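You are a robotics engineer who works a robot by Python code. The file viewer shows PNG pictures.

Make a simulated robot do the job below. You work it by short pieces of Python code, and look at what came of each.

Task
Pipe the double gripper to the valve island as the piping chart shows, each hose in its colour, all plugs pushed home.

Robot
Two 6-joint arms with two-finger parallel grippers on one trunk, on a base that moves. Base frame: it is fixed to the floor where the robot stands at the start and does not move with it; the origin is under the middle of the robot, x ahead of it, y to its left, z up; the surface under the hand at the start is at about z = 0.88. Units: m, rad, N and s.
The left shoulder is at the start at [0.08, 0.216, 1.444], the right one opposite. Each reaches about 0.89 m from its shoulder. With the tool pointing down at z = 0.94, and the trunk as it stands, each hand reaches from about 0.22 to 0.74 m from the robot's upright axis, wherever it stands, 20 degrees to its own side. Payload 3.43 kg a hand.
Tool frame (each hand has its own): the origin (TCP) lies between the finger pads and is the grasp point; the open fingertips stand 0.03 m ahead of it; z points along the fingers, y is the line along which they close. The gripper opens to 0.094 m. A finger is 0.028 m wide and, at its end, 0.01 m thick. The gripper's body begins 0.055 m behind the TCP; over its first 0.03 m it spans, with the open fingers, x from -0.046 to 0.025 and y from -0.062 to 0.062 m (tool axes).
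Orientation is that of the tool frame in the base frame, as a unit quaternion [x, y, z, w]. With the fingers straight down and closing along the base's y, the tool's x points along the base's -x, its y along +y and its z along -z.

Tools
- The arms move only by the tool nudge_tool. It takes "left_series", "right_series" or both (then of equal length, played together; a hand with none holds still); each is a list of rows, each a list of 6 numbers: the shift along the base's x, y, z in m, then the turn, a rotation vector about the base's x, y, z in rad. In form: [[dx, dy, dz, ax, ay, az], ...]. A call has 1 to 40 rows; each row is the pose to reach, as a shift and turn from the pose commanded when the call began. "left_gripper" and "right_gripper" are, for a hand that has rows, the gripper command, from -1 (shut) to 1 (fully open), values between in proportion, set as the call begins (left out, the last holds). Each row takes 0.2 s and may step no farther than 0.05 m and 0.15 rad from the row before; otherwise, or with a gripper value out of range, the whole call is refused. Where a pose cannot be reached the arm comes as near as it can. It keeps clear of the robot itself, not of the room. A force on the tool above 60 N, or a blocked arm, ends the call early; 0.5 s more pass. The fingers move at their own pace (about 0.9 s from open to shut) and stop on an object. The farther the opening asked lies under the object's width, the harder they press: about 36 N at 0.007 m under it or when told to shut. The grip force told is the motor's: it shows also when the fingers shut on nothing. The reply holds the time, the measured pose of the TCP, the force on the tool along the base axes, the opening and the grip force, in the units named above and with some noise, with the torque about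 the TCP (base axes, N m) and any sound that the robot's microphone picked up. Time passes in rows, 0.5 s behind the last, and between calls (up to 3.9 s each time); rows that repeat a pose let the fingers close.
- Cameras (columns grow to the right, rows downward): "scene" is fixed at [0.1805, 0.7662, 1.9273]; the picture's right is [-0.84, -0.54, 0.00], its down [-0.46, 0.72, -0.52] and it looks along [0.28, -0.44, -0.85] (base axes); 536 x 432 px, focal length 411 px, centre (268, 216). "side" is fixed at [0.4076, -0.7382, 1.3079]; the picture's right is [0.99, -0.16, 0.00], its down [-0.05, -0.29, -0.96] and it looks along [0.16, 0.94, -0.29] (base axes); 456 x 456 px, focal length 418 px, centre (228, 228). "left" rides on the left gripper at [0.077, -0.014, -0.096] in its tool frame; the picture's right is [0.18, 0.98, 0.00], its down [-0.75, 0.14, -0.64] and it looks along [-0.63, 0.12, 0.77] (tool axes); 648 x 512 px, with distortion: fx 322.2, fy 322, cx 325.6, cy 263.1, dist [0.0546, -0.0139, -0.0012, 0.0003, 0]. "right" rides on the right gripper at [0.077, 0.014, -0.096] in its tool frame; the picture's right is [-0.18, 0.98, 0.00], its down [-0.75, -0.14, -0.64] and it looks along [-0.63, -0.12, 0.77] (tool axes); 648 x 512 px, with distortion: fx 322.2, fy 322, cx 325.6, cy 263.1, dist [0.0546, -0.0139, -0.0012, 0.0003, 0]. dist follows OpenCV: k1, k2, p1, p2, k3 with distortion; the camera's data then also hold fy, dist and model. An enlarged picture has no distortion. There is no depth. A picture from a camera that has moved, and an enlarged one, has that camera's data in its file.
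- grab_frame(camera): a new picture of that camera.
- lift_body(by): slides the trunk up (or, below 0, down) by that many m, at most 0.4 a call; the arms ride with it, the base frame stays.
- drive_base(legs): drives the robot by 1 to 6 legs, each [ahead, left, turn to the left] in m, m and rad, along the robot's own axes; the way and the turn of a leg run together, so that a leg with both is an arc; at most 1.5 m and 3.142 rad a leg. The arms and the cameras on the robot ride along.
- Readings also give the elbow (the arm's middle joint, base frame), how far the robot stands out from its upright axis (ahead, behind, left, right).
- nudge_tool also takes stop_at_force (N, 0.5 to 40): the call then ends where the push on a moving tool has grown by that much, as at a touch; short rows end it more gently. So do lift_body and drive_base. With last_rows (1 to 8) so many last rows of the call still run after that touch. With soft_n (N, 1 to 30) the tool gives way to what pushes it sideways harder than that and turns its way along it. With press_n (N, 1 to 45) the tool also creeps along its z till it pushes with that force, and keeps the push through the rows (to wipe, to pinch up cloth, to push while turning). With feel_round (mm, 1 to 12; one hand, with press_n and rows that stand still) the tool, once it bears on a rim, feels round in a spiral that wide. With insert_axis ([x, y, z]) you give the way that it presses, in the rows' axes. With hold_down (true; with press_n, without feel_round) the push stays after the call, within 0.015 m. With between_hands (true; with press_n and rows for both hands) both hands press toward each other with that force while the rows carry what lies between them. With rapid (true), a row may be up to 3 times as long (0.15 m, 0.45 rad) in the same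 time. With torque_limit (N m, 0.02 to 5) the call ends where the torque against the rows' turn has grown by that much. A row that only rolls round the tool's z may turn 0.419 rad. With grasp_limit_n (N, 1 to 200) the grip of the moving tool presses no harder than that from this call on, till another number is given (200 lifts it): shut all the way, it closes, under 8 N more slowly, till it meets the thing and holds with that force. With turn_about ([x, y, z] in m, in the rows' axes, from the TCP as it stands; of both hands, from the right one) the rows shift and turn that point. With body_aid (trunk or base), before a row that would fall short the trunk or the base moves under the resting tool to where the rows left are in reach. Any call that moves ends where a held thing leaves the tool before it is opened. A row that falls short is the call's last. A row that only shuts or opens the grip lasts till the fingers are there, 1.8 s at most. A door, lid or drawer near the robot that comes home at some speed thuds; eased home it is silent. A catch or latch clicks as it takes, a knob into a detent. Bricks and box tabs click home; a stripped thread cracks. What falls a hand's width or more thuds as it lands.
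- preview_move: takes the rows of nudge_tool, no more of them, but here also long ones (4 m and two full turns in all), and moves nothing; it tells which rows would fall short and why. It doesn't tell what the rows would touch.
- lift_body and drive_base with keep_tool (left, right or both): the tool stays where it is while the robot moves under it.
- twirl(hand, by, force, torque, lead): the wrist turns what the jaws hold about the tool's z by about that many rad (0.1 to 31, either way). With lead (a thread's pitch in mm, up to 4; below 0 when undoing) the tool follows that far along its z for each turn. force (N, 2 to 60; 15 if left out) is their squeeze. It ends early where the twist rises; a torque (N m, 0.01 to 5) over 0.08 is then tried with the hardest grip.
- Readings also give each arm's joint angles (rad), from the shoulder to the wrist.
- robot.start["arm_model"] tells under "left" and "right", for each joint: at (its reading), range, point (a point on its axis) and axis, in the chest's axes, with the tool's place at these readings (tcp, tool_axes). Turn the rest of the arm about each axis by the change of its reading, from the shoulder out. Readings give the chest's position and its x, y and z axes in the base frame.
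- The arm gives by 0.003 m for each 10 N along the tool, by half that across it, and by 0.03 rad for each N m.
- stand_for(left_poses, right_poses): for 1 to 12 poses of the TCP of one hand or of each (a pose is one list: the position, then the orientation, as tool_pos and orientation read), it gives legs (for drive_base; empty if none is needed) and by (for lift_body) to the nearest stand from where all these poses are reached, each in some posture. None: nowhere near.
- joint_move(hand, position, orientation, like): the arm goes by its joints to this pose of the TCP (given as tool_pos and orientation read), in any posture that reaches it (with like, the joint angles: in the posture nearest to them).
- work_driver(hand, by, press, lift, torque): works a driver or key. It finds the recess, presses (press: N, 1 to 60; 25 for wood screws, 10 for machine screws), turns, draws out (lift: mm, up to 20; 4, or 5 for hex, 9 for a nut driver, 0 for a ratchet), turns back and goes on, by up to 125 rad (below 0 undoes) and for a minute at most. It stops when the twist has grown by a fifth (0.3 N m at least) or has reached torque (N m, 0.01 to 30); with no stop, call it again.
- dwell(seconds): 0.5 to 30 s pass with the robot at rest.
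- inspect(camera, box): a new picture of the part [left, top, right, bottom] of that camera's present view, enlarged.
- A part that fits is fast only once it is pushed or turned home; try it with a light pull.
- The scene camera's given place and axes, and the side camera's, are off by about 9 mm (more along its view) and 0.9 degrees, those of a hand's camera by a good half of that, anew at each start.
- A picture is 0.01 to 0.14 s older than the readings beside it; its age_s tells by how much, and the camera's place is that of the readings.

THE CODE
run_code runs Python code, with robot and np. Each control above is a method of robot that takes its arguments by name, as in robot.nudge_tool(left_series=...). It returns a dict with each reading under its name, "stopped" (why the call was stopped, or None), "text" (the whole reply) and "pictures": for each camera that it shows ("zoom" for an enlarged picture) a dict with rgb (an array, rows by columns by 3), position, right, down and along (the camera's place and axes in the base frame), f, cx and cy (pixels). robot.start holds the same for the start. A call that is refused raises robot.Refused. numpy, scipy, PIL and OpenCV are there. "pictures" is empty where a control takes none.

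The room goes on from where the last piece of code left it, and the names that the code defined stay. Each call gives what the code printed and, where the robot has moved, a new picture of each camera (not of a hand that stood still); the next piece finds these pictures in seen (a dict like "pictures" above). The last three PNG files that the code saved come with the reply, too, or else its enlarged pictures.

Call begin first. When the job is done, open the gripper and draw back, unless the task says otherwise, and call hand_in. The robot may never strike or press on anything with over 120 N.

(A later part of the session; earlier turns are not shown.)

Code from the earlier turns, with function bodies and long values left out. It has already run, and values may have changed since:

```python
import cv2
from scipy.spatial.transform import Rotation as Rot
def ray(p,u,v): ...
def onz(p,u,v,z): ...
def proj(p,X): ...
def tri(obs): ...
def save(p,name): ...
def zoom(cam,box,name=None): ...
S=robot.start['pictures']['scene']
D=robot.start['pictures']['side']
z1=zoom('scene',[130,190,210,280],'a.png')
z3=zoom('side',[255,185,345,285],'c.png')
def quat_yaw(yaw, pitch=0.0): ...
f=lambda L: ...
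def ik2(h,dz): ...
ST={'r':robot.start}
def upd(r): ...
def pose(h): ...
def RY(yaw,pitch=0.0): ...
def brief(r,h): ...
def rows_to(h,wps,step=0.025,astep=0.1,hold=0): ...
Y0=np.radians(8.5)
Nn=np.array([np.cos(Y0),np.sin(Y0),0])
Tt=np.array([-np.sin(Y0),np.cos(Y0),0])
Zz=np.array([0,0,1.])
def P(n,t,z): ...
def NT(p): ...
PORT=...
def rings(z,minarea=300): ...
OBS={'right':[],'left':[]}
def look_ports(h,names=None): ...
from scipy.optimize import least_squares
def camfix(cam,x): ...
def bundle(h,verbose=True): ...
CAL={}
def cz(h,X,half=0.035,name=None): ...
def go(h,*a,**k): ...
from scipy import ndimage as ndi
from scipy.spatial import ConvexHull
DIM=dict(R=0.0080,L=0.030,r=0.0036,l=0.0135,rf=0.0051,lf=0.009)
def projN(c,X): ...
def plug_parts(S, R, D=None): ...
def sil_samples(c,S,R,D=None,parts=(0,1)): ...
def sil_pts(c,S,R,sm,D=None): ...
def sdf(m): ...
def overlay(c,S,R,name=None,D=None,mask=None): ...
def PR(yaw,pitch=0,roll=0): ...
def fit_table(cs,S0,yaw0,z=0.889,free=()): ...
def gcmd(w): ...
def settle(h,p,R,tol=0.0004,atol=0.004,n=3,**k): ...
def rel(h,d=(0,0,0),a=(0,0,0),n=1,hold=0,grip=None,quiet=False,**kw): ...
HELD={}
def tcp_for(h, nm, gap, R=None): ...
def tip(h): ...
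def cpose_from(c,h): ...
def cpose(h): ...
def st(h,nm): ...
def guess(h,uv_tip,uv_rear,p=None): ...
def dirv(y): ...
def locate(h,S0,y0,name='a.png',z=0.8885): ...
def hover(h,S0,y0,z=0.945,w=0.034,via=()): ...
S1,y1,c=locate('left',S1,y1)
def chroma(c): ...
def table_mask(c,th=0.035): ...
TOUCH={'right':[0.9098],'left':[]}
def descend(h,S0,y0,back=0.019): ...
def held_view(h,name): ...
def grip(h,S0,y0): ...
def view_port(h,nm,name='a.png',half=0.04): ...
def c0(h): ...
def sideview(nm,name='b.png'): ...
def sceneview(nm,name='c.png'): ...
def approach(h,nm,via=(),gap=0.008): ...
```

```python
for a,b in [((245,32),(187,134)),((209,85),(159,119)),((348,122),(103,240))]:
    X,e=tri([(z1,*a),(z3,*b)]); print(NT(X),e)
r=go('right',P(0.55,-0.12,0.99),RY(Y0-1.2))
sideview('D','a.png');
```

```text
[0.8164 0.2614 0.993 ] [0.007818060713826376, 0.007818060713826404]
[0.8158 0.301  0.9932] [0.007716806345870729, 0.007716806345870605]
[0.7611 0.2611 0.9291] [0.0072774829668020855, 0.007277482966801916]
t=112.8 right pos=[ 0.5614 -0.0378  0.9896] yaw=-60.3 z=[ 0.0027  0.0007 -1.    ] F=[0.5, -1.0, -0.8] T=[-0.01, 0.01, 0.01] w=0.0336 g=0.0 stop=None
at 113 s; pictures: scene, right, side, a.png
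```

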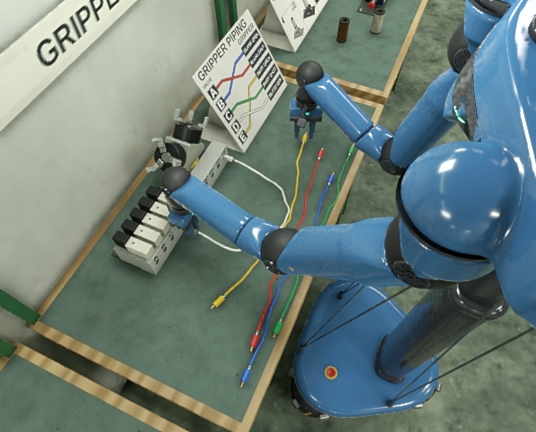

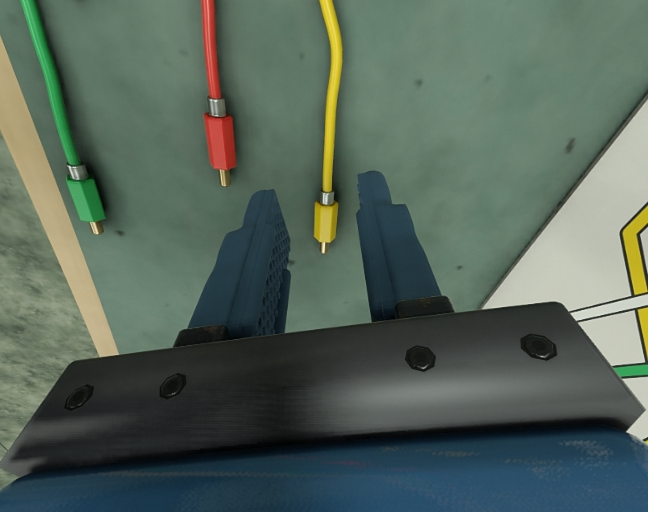

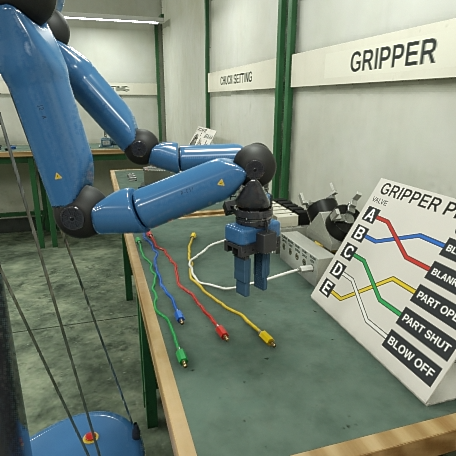

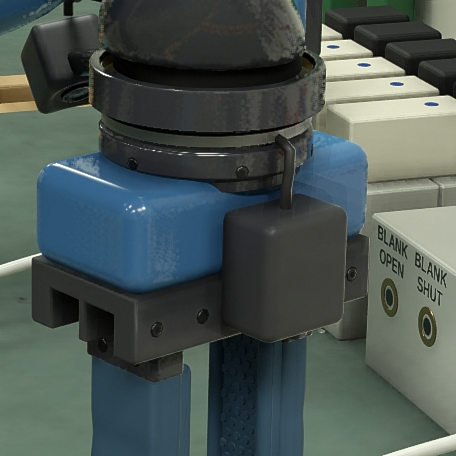

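```python
def tips(h,nm):
    p,R=cpose(h); t2=p+R.apply(HELD[h]+[-DIM['l'],0,0])
    return NT((t2+tip(h))/2-PORT[nm])*1000
def Fn(h): return NT(np.array(ST['r'][h+'_wrist_force']))
NL=[float(v) for v in Nn]
def insert(h,nm,corr=(0,0)):
    d=tips(h,nm)
    rel(h,Nn*(-d[0]/1000-0.002)+Tt*corr[0]+Zz*corr[1],n=2,quiet=True); st(h,nm)
    rel(h,Nn*0.016,n=11,stop_at_force=7,quiet=True); st(h,nm)
    d=tips(h,nm)
    if d[0]<4.5: print('NOT IN'); return False
    r=rel(h,hold=10,press_n=20,insert_axis=NL); st(h,nm)
    return 'snap' in r['text'] or 'click' in r['text']
def pulltest(h,nm):
    d0=tips(h,nm)
    for i in range(8):
        f=Fn(h)[0]
        if f>4.5: break
        rel(h,-Nn*min(0.008,max(0.001,(6-f)/2500)),n=2,hold=1,quiet=True)
    st(h,nm); d1=tips(h,nm)
    f=Fn(h)[0]; rel(h,Nn*max(0,f)/2200,hold=1,quiet=True); st(h,nm)
    ok=f>4.5 and d0[0]-d1[0]<2; print('pull',round(f,1),'moved',round(d0[0]-d1[0],1),'ok',ok); return ok
def release(h,nm,w=0.024):
    rel(h,grip=gcmd(w),hold=3,quiet=True)
    rel(h,-Nn*0.006+Zz*0.04,n=4,hold=1)
    cz(h,PORT[nm]-Nn*0.015,name='a.png')
ok=insert('left','D',corr=(0.0006,-0.0006)); print(ok)
if ok and pulltest('left','D'): release('left','D')
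```

```text
tip-port mm [-1.1 -1.  -1. ] by cam [-0.8 -0.9 -0.6] rot [ 0.     0.002 -0.002] F ntz [-0.   0.5 -0.1]
t=115.1 left pos=[0.6775 0.41   0.9474] yaw=8.3 z=[-0.0043  0.0037 -1.    ] F=[-2.2, -0.5, -0.6] T=[-0.03, 0.06, -0.03] w=0.0146 g=36.3 stop=stopped in row 5 (left hand): the force on the tool changed by as much as was asked; the commanded pose now lies on the row's line, as far along as the tool got
   tip-port mm [ 1.1 -2.  -0.8] by cam [ 0.6 -0.6 -1.2] rot [ 0.003  0.005 -0.005] F ntz [-2.2 -0.2 -0.6]
NOT IN
False
at 115 s; pictures: scene, left, side
```

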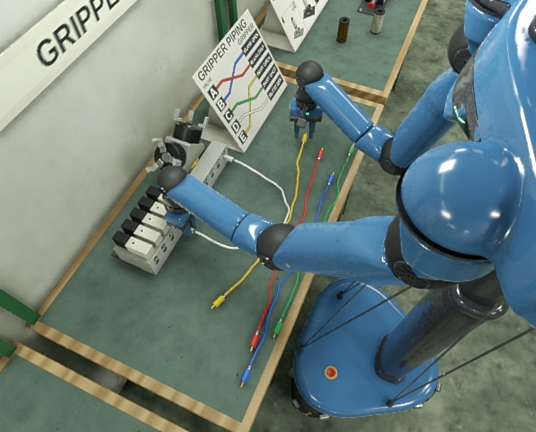

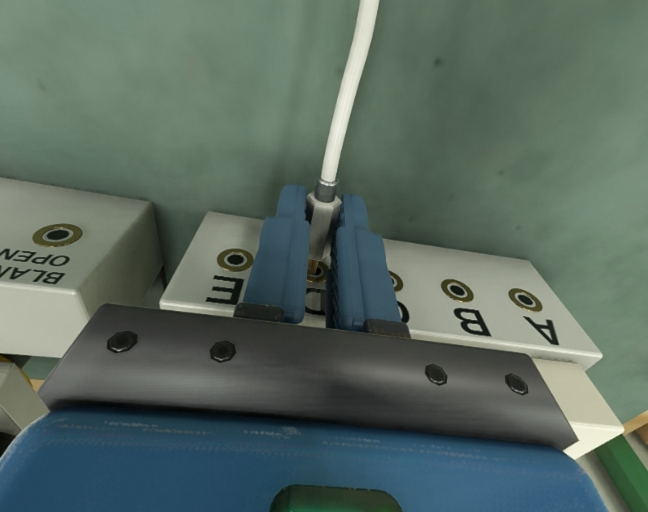

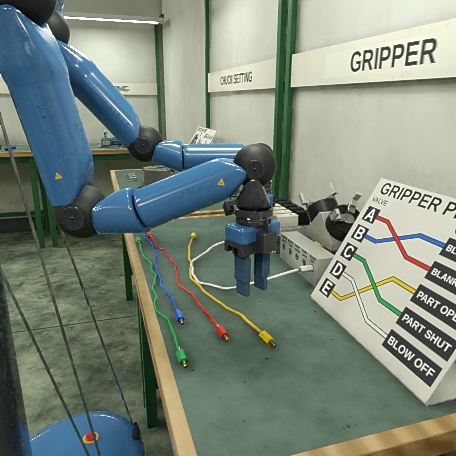

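```python
view_port('left','D',half=0.02)
cz('left',PORT['D']-Nn*0.003,half=0.01,name='b.png');
```

```text
at 115 s; pictures: a.png, b.png
```

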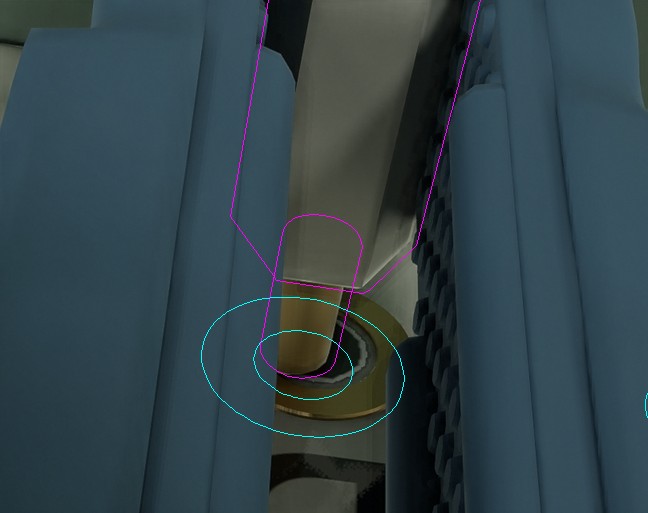

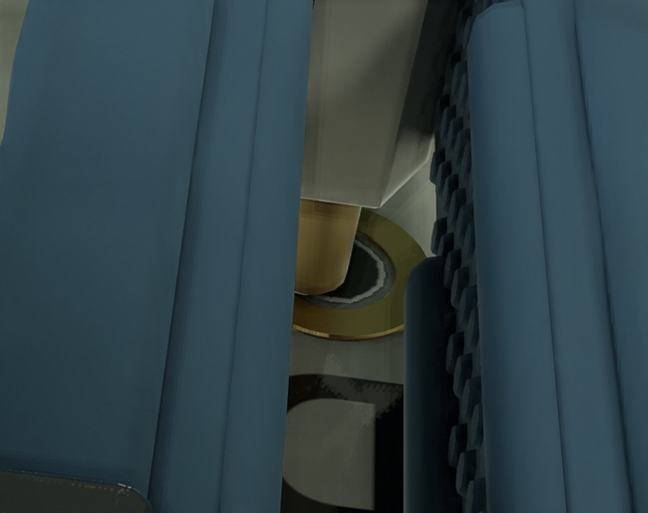

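```python
def onface(c,uv,nm):
    uv=np.asarray(uv,float); d=np.outer((uv[:,0]-c['cx'])/c['f'],c['right'])+np.outer((uv[:,1]-c['cy'])/c['f'],c['down'])+c['along']
    k=((PORT[nm]-c['position'])@Nn)/(d@Nn); X=c['position']+d*k[:,None]-PORT[nm]
    return np.stack([X@Tt,X[:,2]],1)
for h in OBS:
    rr=[]
    for o in OBS[h]:
        q=onface(camfix(o['cam'],CAL[h]),o['cont'],o['nm']); rr.append([np.ptp(q[:,0])/2,np.ptp(q[:,1])/2])
    print(h,np.mean(rr,0),np.std(rr,0))
RR=np.mean(rr,0)
def brass_edges(c):
    im=cv2.GaussianBlur(c['rgb'].astype(np.float32),(0,0),1.0)
    s=(im[...,0]-im[...,2])/(im.sum(2)/3+8)
    m=((s>0.28)&(im[...,0]<im[...,1]*1.6)&(im[...,0]>im[...,1]*0.92)); m=ndi.binary_opening(ndi.binary_closing(m,iterations=1),iterations=1)
    blue=(im[...,2]>im[...,0]*1.25+2); dark=im.sum(2)<45
    bad=ndi.binary_dilation(ndi.binary_opening(blue,iterations=1),iterations=5)
    e=m&~ndi.binary_erosion(m,border_value=1)&~bad
    v,u=np.nonzero(e); return m,np.stack([u,v],1).astype(float)
def ring_fit(c,nm,E,excl=None):
    q=onface(c,E,nm); offs=[np.array([(PORT[k]-PORT[nm])@Tt,(PORT[k]-PORT[nm])[2]]) for k in PORT if np.linalg.norm(PORT[k]-PORT[nm])<0.05]
    qq=np.array([min((x-o for o in offs),key=np.linalg.norm) for x in q])
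    rad=np.linalg.norm(qq/RR,axis=1); sel=(rad>0.78)&(rad<1.35)
    if excl is not None: sel&=~excl
    qq=qq[sel]; best=None
    for a in np.arange(-3,3.1,0.25)/1000:
        for b in np.arange(-3,3.1,0.25)/1000:
            sc=np.exp(-((np.linalg.norm((qq-[a,b])/RR,axis=1)-1)*9/0.3)**2).sum()
            if best is None or sc>best[0]: best=(sc,a,b)
    s=least_squares(lambda x:(np.linalg.norm((qq-x)/RR,axis=1)-1)*9,best[1:],loss='cauchy',f_scale=0.2,x_scale=0.001)
    return s.x,int(best[0])
def nip_hull(c,h,H,p,R):
    u=projN(c,plug_parts(p+R.apply(H),R*Rot.from_euler('z',np.pi))[0]); return ConvexHull(u)
def measure(h,nm,fit_nip=True,name='a.png'):
    p,R=cpose(h); c=cz(h,PORT[nm]-Nn*0.008,half=0.04)
    m,E=brass_edges(c); E1=np.c_[E,np.ones(len(E))]
    sd=lambda H,X:(X@nip_hull(c,h,H,p,R).equations.T).max(1)
    if fit_nip:
        H=HELD[h].copy()
        body=ConvexHull(projN(c,plug_parts(p+R.apply(H),R*Rot.from_euler('z',np.pi))[1]))
        sel=(np.abs(sd(H,E1))<16)&((E1@body.equations.T).max(1)>12)
        s=least_squares(lambda x:np.r_[sd(H+[x[0],x[1],0],E1[sel]),x/0.001],[0,0],loss='cauchy',f_scale=1.5,x_scale=0.001)
        HELD[h]=H+[*s.x,0]; print('   nipple shift',(s.x*1000).round(1),'n',sel.sum(),'err',np.median(abs(s.fun)).round(2),'HELD',HELD[h])
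    x,n=ring_fit(c,nm,E,excl=sd(HELD[h],E1)<8)
    tp=p+R.apply(HELD[h]+[-DIM['l'],0,0]); Pm=PORT[nm]+Tt*x[0]+Zz*x[1]
    d=NT(tp-Pm); print('   ring shift',(x*1000).round(1),'n',n,'tip-port',(d*1000).round(1))
    im=overlay(c,p+R.apply(HELD[h]),R*Rot.from_euler('z',np.pi)); a=np.linspace(0,2*np.pi,60)
    for q in PORT:
        if np.linalg.norm(PORT[q]-PORT[nm])<0.05:
            u=projN(c,PORT[q]+Pm-PORT[nm]+RR[0]*np.outer(np.cos(a),Tt)+RR[1]*np.outer(np.sin(a),Zz)); cv2.polylines(im,[np.round(u).astype(np.int32)],True,(0,255,255),1)
    save(im,name); return d
d=measure('left','D',fit_nip=False,name='b.png')
rel('left',-Nn*0.017,n=3,hold=1)
d=measure('left','D')
```

```text
right [0.0089 0.009 ] [0.0001 0.0001]
left [0.009  0.0091] [0.0001 0.    ]
   ring shift [ 0.9 -2.3] n 195 tip-port [ 0.6 -1.5  1.1]
t=116.2 left pos=[0.6609 0.4081 0.9495] yaw=8.3 z=[-0.0003  0.004  -1.    ] F=[-0.4, 0.6, -0.4] T=[0.01, -0.02, -0.01] w=0.0146 g=36.0 stop=None
   nipple shift [ 0.4 -1. ] n 72 err 0.25 HELD [-0.0186 -0.001   0.0225]
   ring shift [ 1.1 -0.8] n 219 tip-port [-16.   -3.1   1.3]
at 116 s; pictures: scene, left, side, b.png, a.png
```

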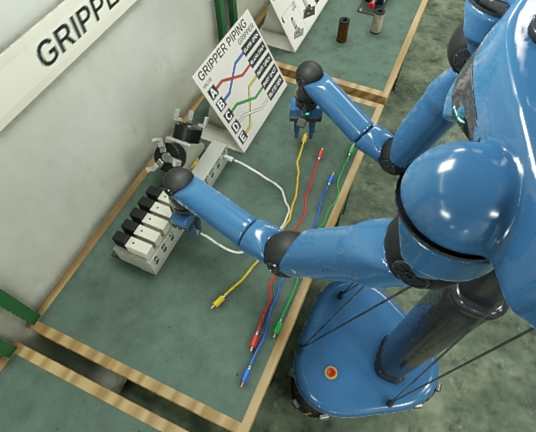

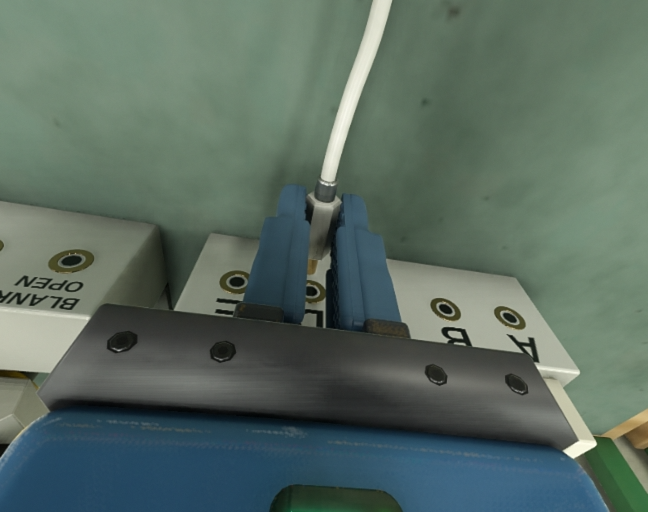

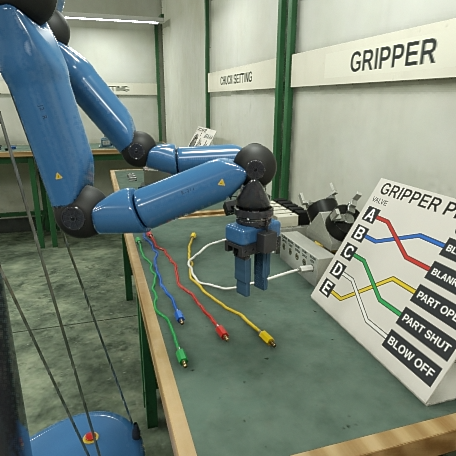

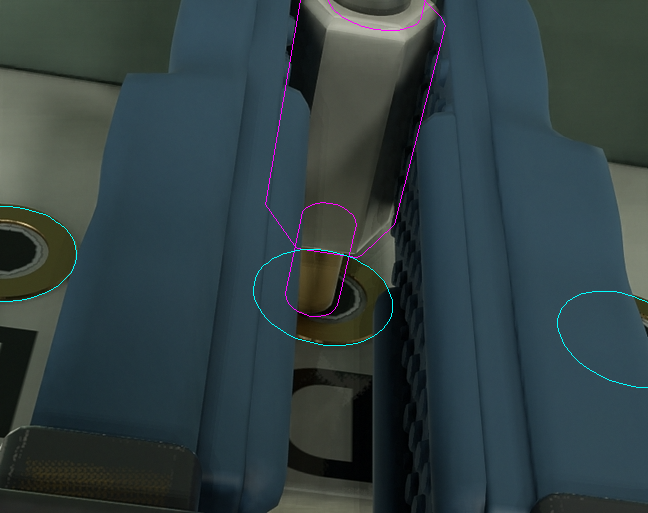

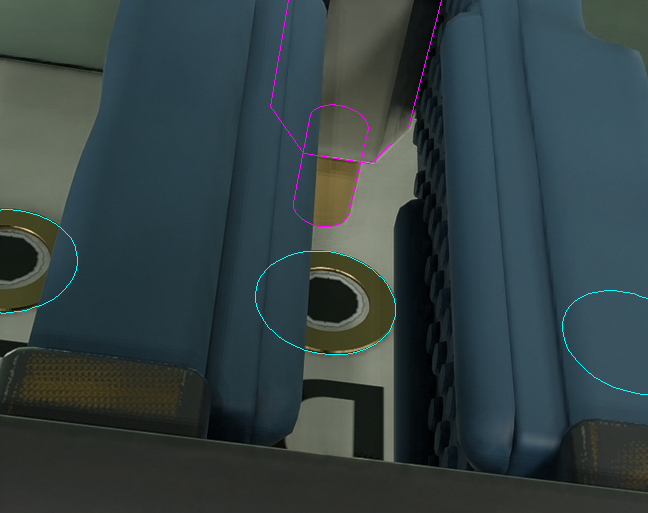

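```python
rel('left',Nn*0.011+Tt*0.003-Zz*0.0008,n=3,hold=1)
d=measure('left','D',fit_nip=False,name='b.png')
def insert(h,nm,corr=(0,0),dist=0.019):
    rows=[[*(Tt*corr[0]+Zz*corr[1]+Nn*dist*i/13),0,0,0] for i in range(1,14)]
    r=upd(robot.nudge_tool(**{h+'_series':[[float(v) for v in w] for w in rows]},stop_at_force=7)); st(h,nm)
    snap='snap' in r['text']
    d=tips(h,nm)
    if d[0]<4.5: print('NOT IN'); return False
    r=rel(h,hold=10,press_n=20,insert_axis=NL); st(h,nm)
    return snap or 'snap' in r['text']
if abs(d[1])<0.0012:
    ok=insert('left','D',corr=(-d[1]*0.7,0)); print(ok)
    if ok and pulltest('left','D'): release('left','D')
```

```text
t=117.4 left pos=[0.6722 0.4134 0.947 ] yaw=8.3 z=[-0.0003  0.004  -1.    ] F=[0.5, -0.1, 0.1] T=[-0.02, -0.01, 0.0] w=0.0146 g=35.9 stop=None
   ring shift [ 1.2 -1.3] n 284 tip-port [-4.7 -0.3  1.4]
   tip-port mm [ 8.6  1.4 -1.5] by cam [10.6  0.2 -2.3] rot [ 0.     0.001 -0.007] F ntz [-0.3 -0.1 -1.7]
t=122.9 left pos=[0.69   0.4152 0.9464] yaw=8.1 z=[-0.0181  0.0007 -0.9998] F=[-18.9, -4.1, 2.5] T=[-0.08, 0.31, -0.02] w=0.0146 g=36.0 stop=None
   ! heard: snap
   tip-port mm [13.5  0.2 -2.3] by cam [14.1  1.2 -2. ] rot [-0.003  0.019 -0.009] F ntz [-19.3  -1.3   2.5]
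True
   tip-port mm [13.   0.9 -1.1] by cam [14.7  0.8 -2.1] rot [-0.001 -0.007 -0.006] F ntz [ 6.1 -1.8 -2.7]
   tip-port mm [13.   0.8 -1.2] by cam [14.1  1.6 -2.2] rot [-0.002 -0.002 -0.006] F ntz [ 0.2 -2.5 -3. ]
pull 6.1 moved -0.1 ok True
t=128.2 left pos=[0.6834 0.4151 0.9871] yaw=8.1 z=[ 0.002   0.0001 -1.    ] F=[0.1, -0.3, -0.2] T=[0.02, 0.0, 0.02] w=0.0238 g=0.2 stop=None
at 128 s; pictures: scene, left, side, b.png, a.png
```

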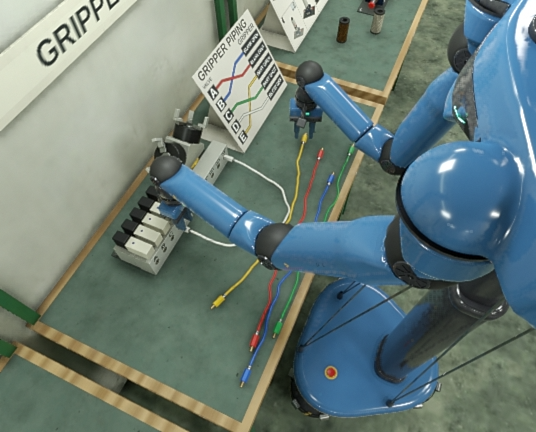

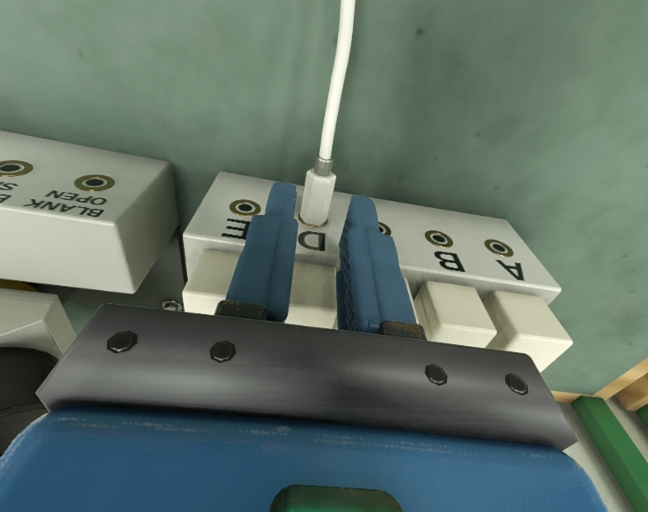

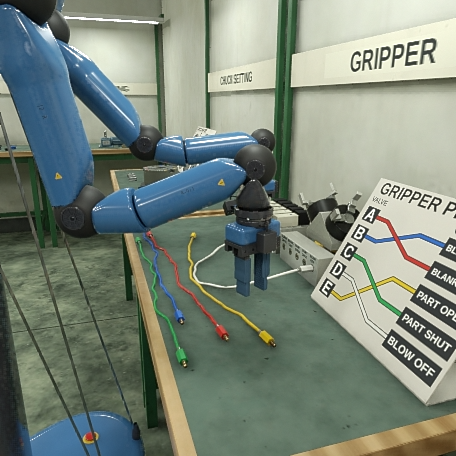

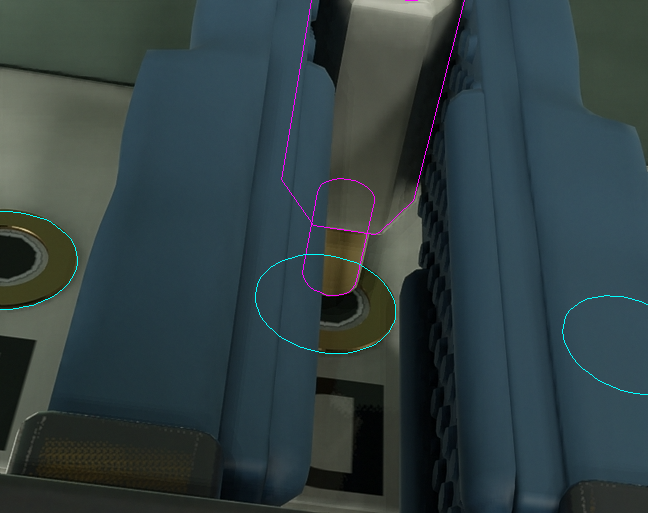

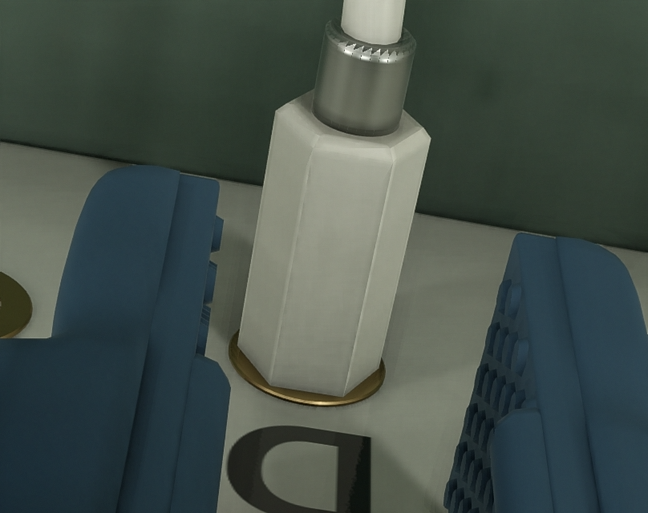

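```python
for k in 'ABCDE': PORT[k]=PORT[k]+Tt*0.001-Zz*0.0015
r=go('left',P(0.60,0.50,1.0),RY(Y0+0.7),via=[(P(0.69,0.33,1.0),RY(Y0))],grip=gcmd(0.034))
S1,y1=guess('right',(323,252),(327,203)); print(S1,np.degrees(y1))
hover('right',S1,y1)
S1,y1,c=locate('right',S1,y1)
```

```text
t=130.9 left pos=[0.5213 0.584  1.0019] yaw=48.5 z=[ 0.0018  0.0008 -1.    ] F=[0.0, -0.4, 0.6] T=[0.05, -0.03, 0.02] w=0.0339 g=0.1 stop=None
[ 0.5865 -0.1015  0.8885] -74.5200878133817
t=132.2 right pos=[ 0.5824 -0.0829  0.9435] yaw=-74.5 z=[ 0.0004 -0.0028 -1.    ] F=[-0.7, -1.0, 0.1] T=[-0.01, -0.03, 0.0] w=0.0336 g=0.0 stop=None
plug [ 0.5858 -0.1017  0.8885] [ 0.5643 -0.1871  0.8885] yaw -72.6 roll -0.14 err 1.38 moved mm [-0.7 -0.1  0. ]
at 132 s; pictures: scene, right, left, side, a.png
```

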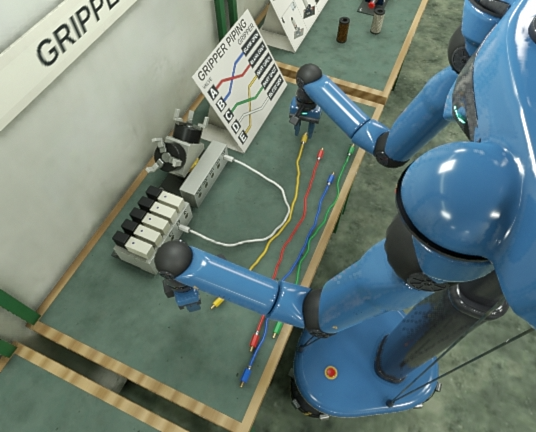

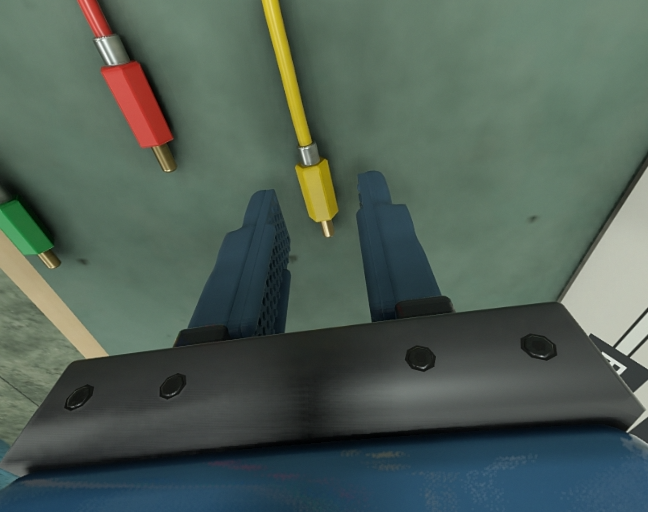

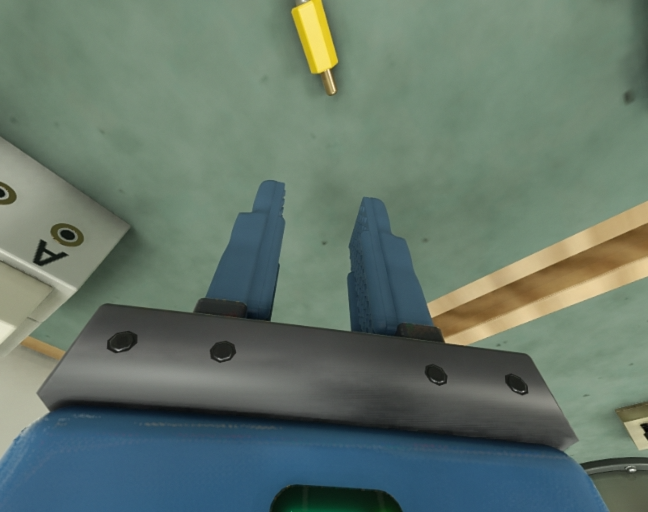

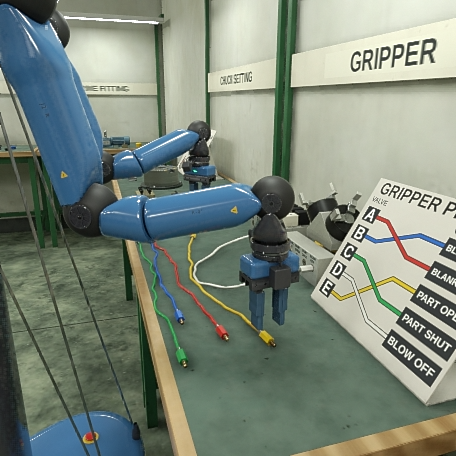

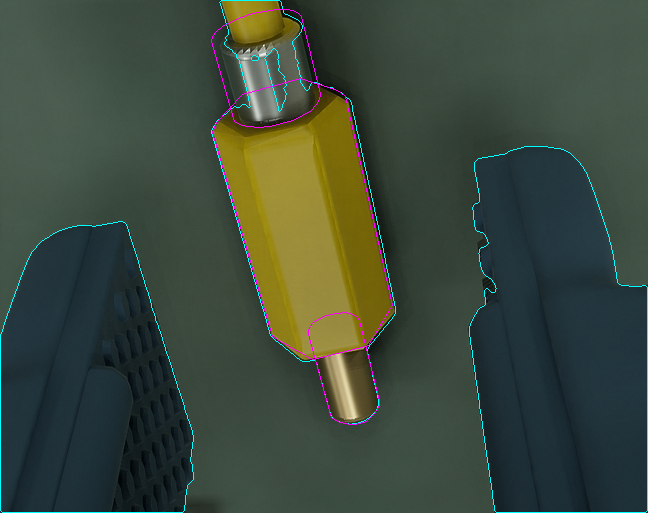

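```python
def grip(h,S0,y0):
    S2,y2,c=locate(h,S0,y0,'a.png')
    p,R=cpose(h)
    o=c['position']; a=R.inv().apply(o-p); b=R.inv().apply(S2-p)
    k=(0.0225-a[2])/(b[2]-a[2]); H=a+(b-a)*k
    print('in tool',b,'->',H,'yaw diff',np.degrees(y2-y0).round(1))
    H[1]={'left':-0.001,'right':0.0002}[h]; HELD[h]=H
    rel(h,grip=-1,hold=4)
    rel(h,(0,0,0.036),n=4,hold=1)
    held_view(h,'b.png')
descend('right',S1,y1); grip('right',S1,y1)
if 0.012<ST['r']['right_width']<0.017:
    r=go('right',P(0.64,0.02,1.0),RY(Y0-0.5),via=[(P(0.58,-0.12,1.0),RY(Y0-1.2))],step=0.012,astep=0.06)
```

```text
t=133.3 right pos=[ 0.5802 -0.0818  0.9171] yaw=-72.8 z=[-0.0024 -0.0032 -1.    ] F=[0.6, -0.7, 0.1] T=[-0.02, 0.03, 0.0] w=0.0336 g=0.0 stop=None
t=135.6 right pos=[ 0.5794 -0.0843  0.9111] yaw=-72.8 z=[-0.0024 -0.0032 -1.    ] F=[-1.6, -0.6, 0.6] T=[-0.05, 0.0, 0.05] w=0.0338 g=0.0 stop=stopped in row 9 (right hand): the force on the tool changed by as much as was asked; the commanded pose now lies on the row's line, as far along as the tool got
t=136.1 right pos=[ 0.5808 -0.0825  0.9106] yaw=-72.8 z=[-0.0024 -0.0032 -1.    ] F=[0.3, -0.5, -0.1] T=[0.04, -0.02, 0.03] w=0.0338 g=0.0 stop=None
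plug [ 0.5872 -0.1024  0.8885] [ 0.5656 -0.1881  0.8885] yaw -73.3 roll -0.14 err 1.92 moved mm [ 1.4 -0.7  0. ]
in tool [-0.0195  0.0011  0.0237] -> [-0.0185  0.0013  0.0225] yaw diff -0.8
t=137.7 right pos=[ 0.581  -0.0833  0.912 ] yaw=-72.8 z=[-0.0024 -0.0032 -1.    ] F=[-0.3, 1.1, 0.8] T=[-0.01, 0.04, -0.02] w=0.0144 g=35.8 stop=None
t=138.9 right pos=[ 0.5813 -0.0841  0.9469] yaw=-72.8 z=[-0.0024 -0.0032 -1.    ] F=[0.6, 0.7, 0.3] T=[-0.01, -0.01, 0.03] w=0.0143 g=36.0 stop=None
t=143.3 right pos=[0.6299 0.1147 1.0004] yaw=-20.1 z=[-0.0056  0.003  -1.    ] F=[-0.1, 0.5, 0.4] T=[-0.02, -0.03, 0.01] w=0.0126 g=36.1 stop=None
at 143 s; pictures: scene, right, side, a.png, b.png
```

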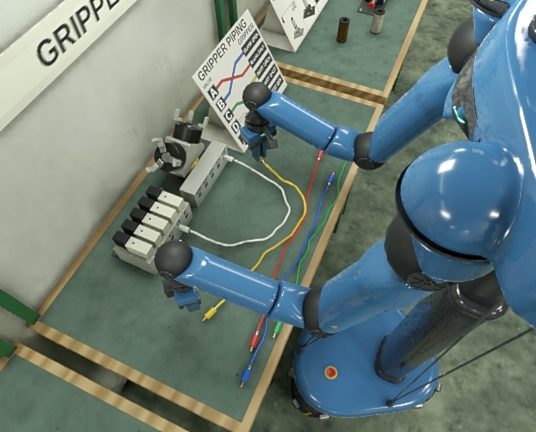

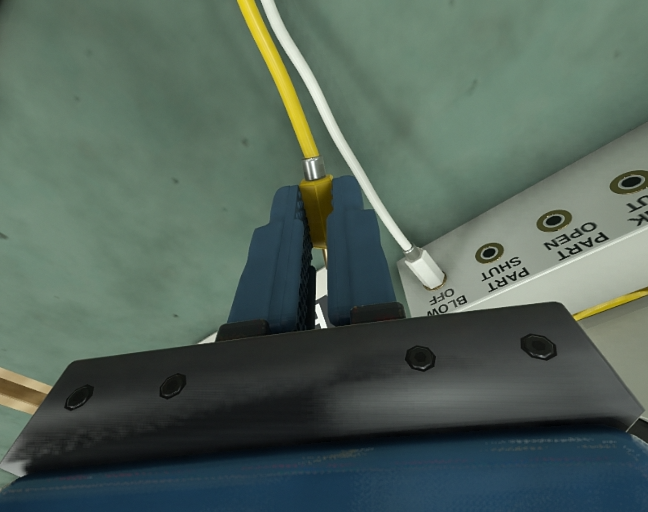

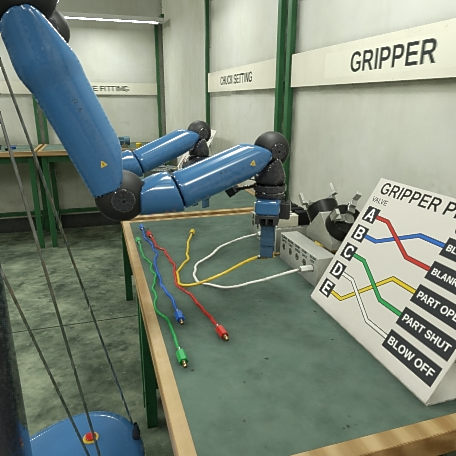

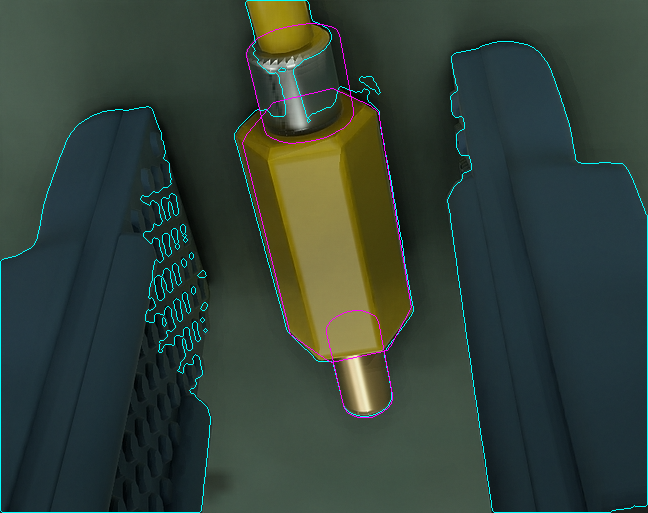

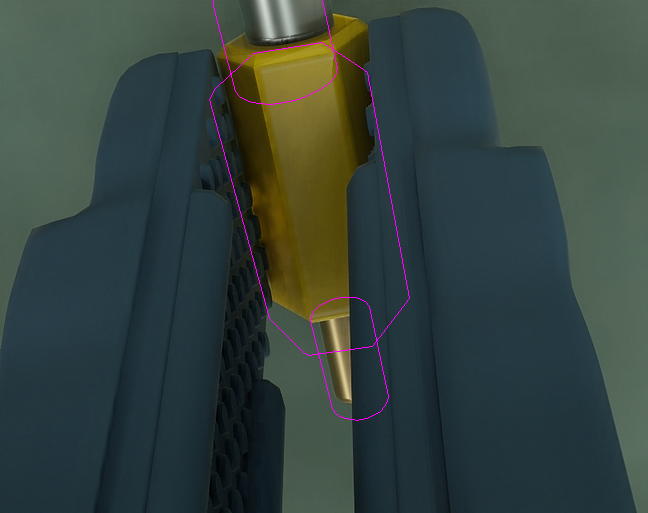

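```python
held_view('right','a.png')
uv=proj(D,pose('right')[0]-Zz*0.02); zs=zoom('side',[uv[0]-38,uv[1]-38,uv[0]+38,uv[1]+38],'b.png')
uv=proj(S,pose('right')[0]-Zz*0.02); zoom('scene',[uv[0]-45,uv[1]-36,uv[0]+45,uv[1]+36],'c.png');
```

```text
at 143 s; pictures: a.png, b.png, c.png
```

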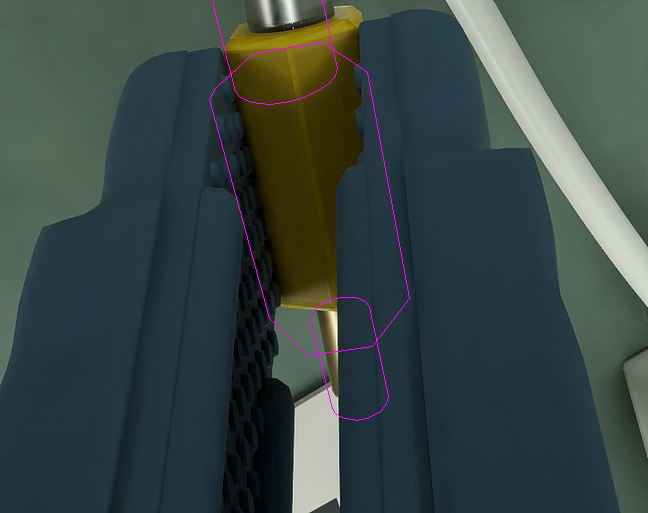

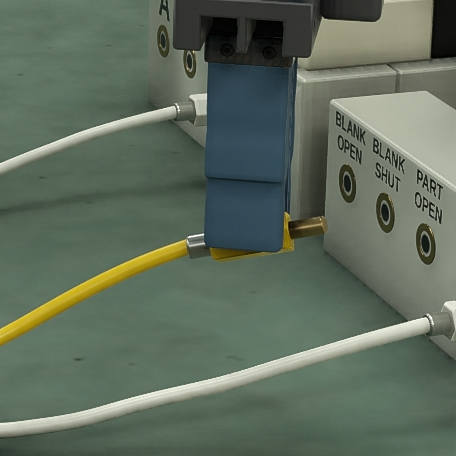

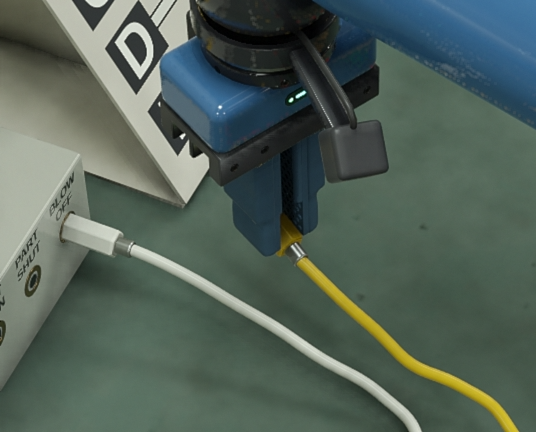

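```python
r=go('right',P(0.625,-0.05,0.925),RY(Y0-0.5),via=[(P(0.625,-0.05,0.97),RY(Y0-0.5))],step=0.012)
r=rel('right',(0,0,-0.016),n=16,stop_at_force=2.5)
r=rel('right',grip=gcmd(0.0155),hold=3)
r=rel('right',(0,0,-0.008),n=8,stop_at_force=3)
r=rel('right',(0,0,0.001),hold=1)
held_view('right','a.png')
uv=proj(D,pose('right')[0]-Zz*0.02); zs=zoom('side',[uv[0]-38,uv[1]-38,uv[0]+38,uv[1]+38],'b.png')
```

```text
t=146.0 right pos=[0.6238 0.0431 0.9249] yaw=-20.0 z=[ 0.0046  0.0032 -1.    ] F=[0.5, -0.3, 0.0] T=[0.03, 0.01, 0.03] w=0.0126 g=35.4 stop=None
t=147.8 right pos=[0.6252 0.0432 0.9232] yaw=-20.0 z=[ 0.0043  0.0013 -1.    ] F=[0.3, -1.3, 0.8] T=[0.02, -0.01, -0.05] w=0.0126 g=36.1 stop=stopped in row 6 (right hand): the force on the tool changed by as much as was asked; the commanded pose now lies on the row's line, as far along as the tool got
t=148.7 right pos=[0.6252 0.0433 0.9229] yaw=-20.0 z=[ 0.0043  0.0013 -1.    ] F=[-0.6, 0.5, -0.7] T=[0.0, 0.01, 0.01] w=0.0158 g=0.6 stop=None
t=151.2 right pos=[0.6233 0.0436 0.9136] yaw=-20.0 z=[ 0.0046  0.0032 -1.    ] F=[0.5, 0.1, -0.4] T=[0.0, 0.02, -0.03] w=0.0302 g=0.1 stop=None
t=152.0 right pos=[0.6235 0.0436 0.9137] yaw=-20.0 z=[ 0.0046  0.0032 -1.    ] F=[-0.6, 0.6, -0.4] T=[-0.05, 0.03, -0.05] w=0.016 g=2.7 stop=None
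at 152 s; pictures: scene, right, side, a.png, b.png
```

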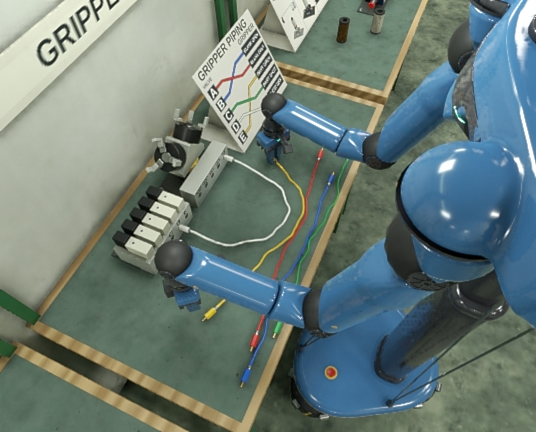

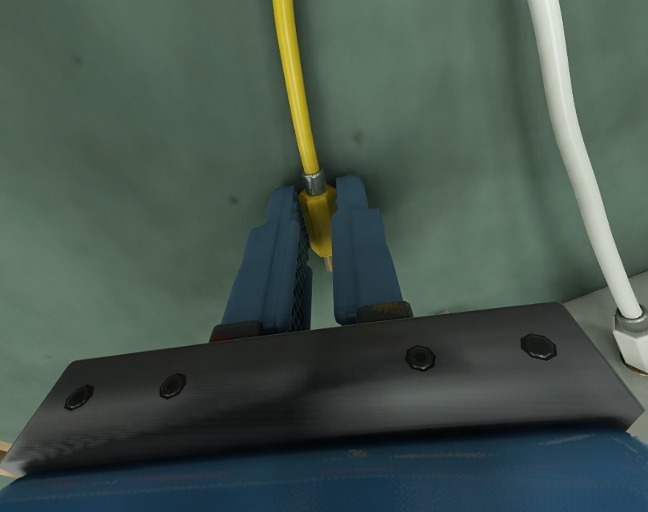

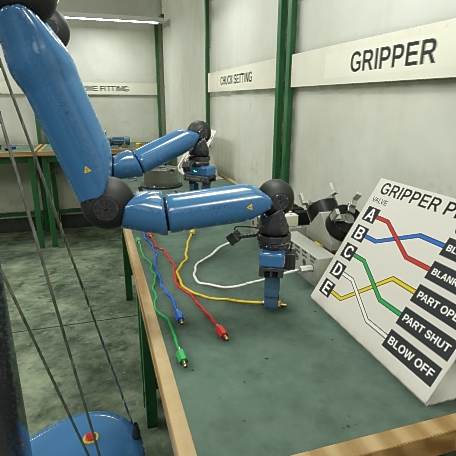

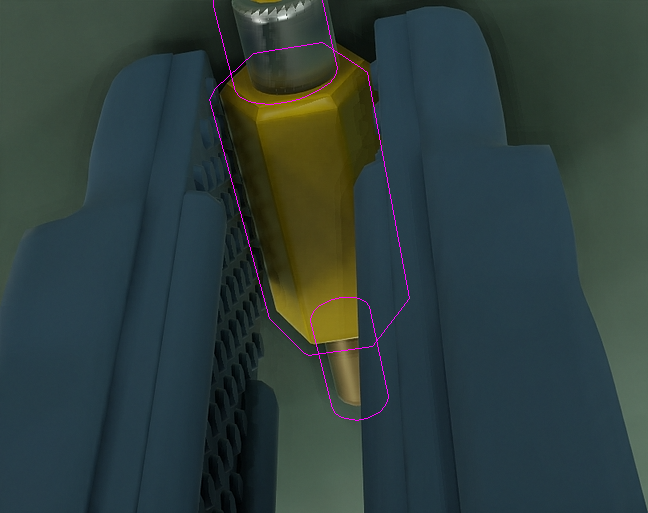

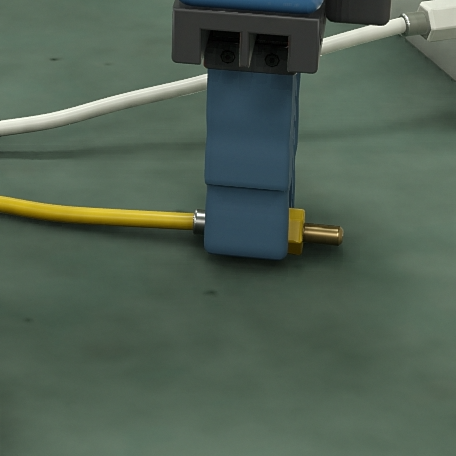

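```python
rel('right',grip=gcmd(0.030),hold=3)
p,R=cpose('right'); S1=p+R.apply([-0.019,0,0.025]); S1[2]=0.8885
S1,y1,c=locate('right',S1,Y0-0.5,'c.png')
G=S1-0.019*dirv(y1)
go('right',[*G[:2],0.914],RY(y1),hold=1)
rel('right',(0,0,-0.008),n=8,stop_at_force=4)
rel('right',(0,0,0.001),hold=1)
grip('right',S1,y1)
```

```text
t=153.4 right pos=[0.6239 0.044  0.9149] yaw=-20.0 z=[ 0.0043  0.0013 -1.    ] F=[-0.3, -0.1, -0.6] T=[0.0, 0.02, 0.0] w=0.0299 g=0.0 stop=None
plug [0.6431 0.0341 0.8885] [ 0.6411 -0.0614  0.8885] yaw -20.4 roll -0.13 err 1.41 moved mm [ 0.4 -1.4  0. ]
t=154.3 right pos=[0.6246 0.0401 0.9146] yaw=-20.4 z=[-0.0023 -0.0016 -1.    ] F=[1.0, 0.2, 0.0] T=[0.0, -0.03, 0.0] w=0.0299 g=0.0 stop=None
t=156.2 right pos=[0.624  0.0392 0.9107] yaw=-20.4 z=[ 0.  0. -1.] F=[0.3, 0.1, 0.0] T=[-0.03, -0.01, 0.0] w=0.0299 g=0.0 stop=stopped in row 7 (right hand): the force on the tool changed by as much as was asked; the commanded pose now lies on the row's line, as far along as the tool got
t=156.7 right pos=[0.6241 0.0394 0.9105] yaw=-20.4 z=[ 0.  0. -1.] F=[1.3, 0.1, 0.0] T=[-0.01, 0.01, 0.04] w=0.0299 g=0.0 stop=None
plug [0.6427 0.0356 0.8885] [ 0.6409 -0.0598  0.8885] yaw -20.9 roll -0.11 err 2.27 moved mm [-0.4  1.6  0. ]
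in tool [-0.0188  0.0019  0.0227] -> [-0.0186  0.002   0.0225] yaw diff -0.5
t=158.3 right pos=[0.6243 0.0394 0.9101] yaw=-20.4 z=[ 0.  0. -1.] F=[-0.1, -0.2, 0.0] T=[0.0, 0.01, -0.02] w=0.0146 g=35.7 stop=None
t=159.5 right pos=[0.6242 0.0387 0.9469] yaw=-20.4 z=[ 0.  0. -1.] F=[-0.6, -0.1, -0.7] T=[-0.05, 0.0, 0.0] w=0.0146 g=35.3 stop=None
at 159 s; pictures: scene, right, side, c.png, a.png, b.png
```

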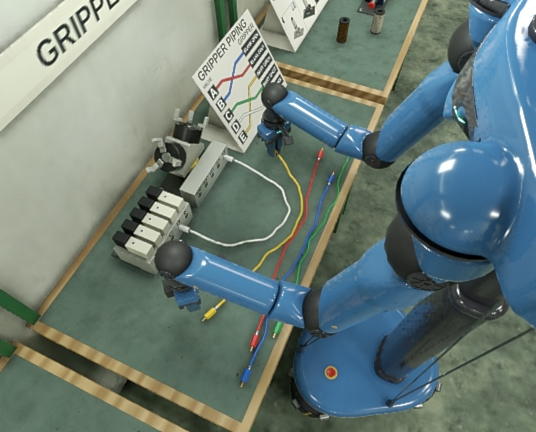

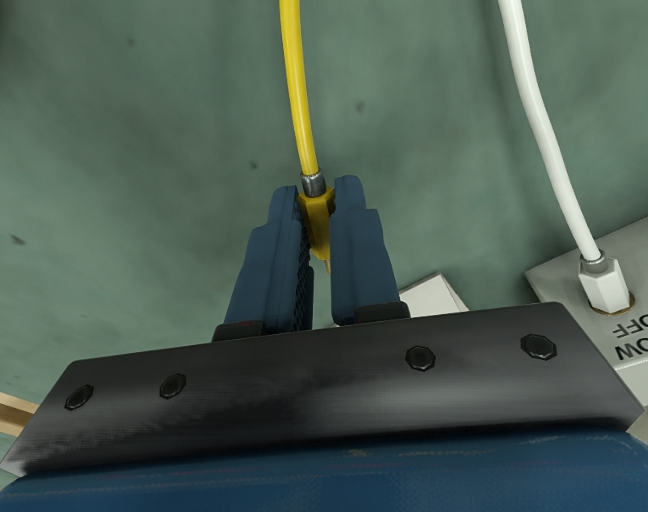

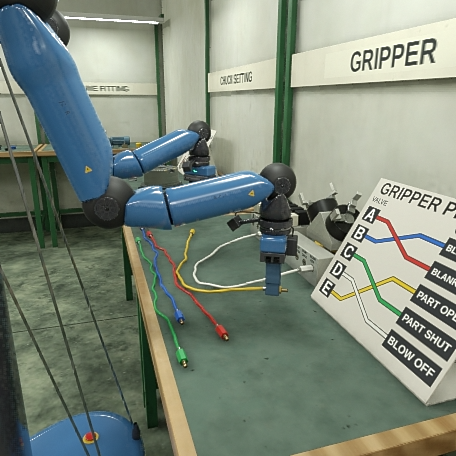

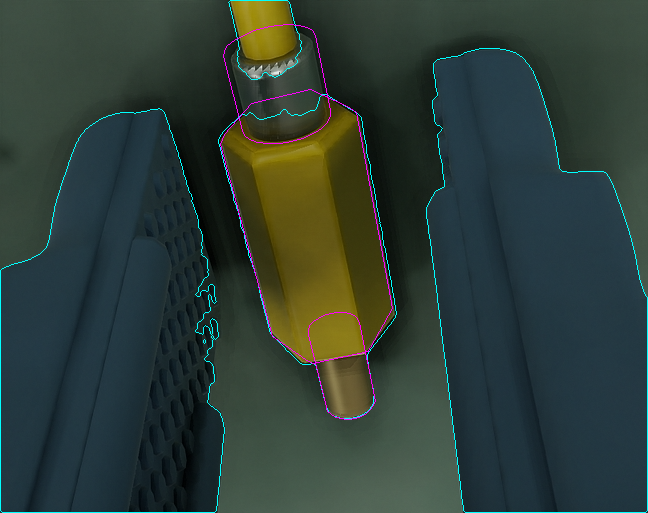

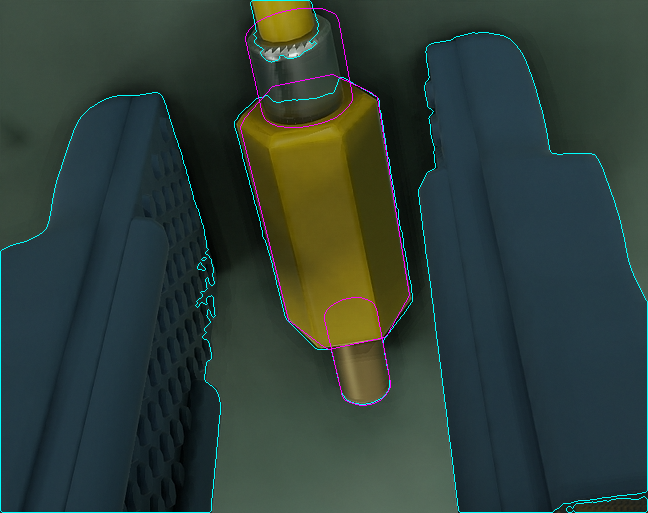

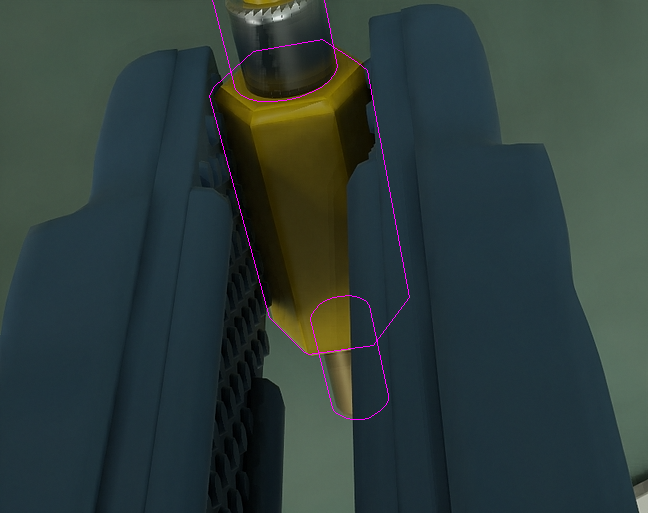

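```python
def approach(h,nm,via=(),gap=0.016):
    go(h,tcp_for(h,nm,0.025),RY(Y0),via=via,step=0.012,astep=0.06)
    go(h,tcp_for(h,nm,gap),RY(Y0),step=0.005,hold=1); st(h,nm)
    d=measure(h,nm); sideview(nm); return d
d=approach('right','PO',via=[(P(0.63,-0.03,0.98),RY(Y0-0.4)),(tcp_for('right','PO',0.035)+Zz*0.035,RY(Y0))])
```

```text
t=164.1 right pos=[0.6809 0.2148 0.9447] yaw=8.4 z=[ 0.0018  0.0021 -1.    ] F=[-0.6, -0.6, 0.1] T=[0.02, -0.02, -0.01] w=0.0146 g=36.1 stop=None
t=165.1 right pos=[0.6867 0.2122 0.9479] yaw=8.8 z=[-0.002  -0.0002 -1.    ] F=[-0.3, 0.3, -0.6] T=[-0.01, 0.01, 0.03] w=0.0146 g=36.0 stop=None
   tip-port mm [-17.7  -0.9   1.8] by cam [-18.1  -0.6   1. ] rot [-0.002  0.004  0.007] F ntz [-0.3  0.3 -0.6]
   nipple shift [0.  0.7] n 54 err 0.26 HELD [-0.0186  0.0009  0.0225]
   ring shift [ 1.  -1.5] n 136 tip-port [-18.1  -0.9   2.5]
at 165 s; pictures: scene, right, side, a.png, b.png
```

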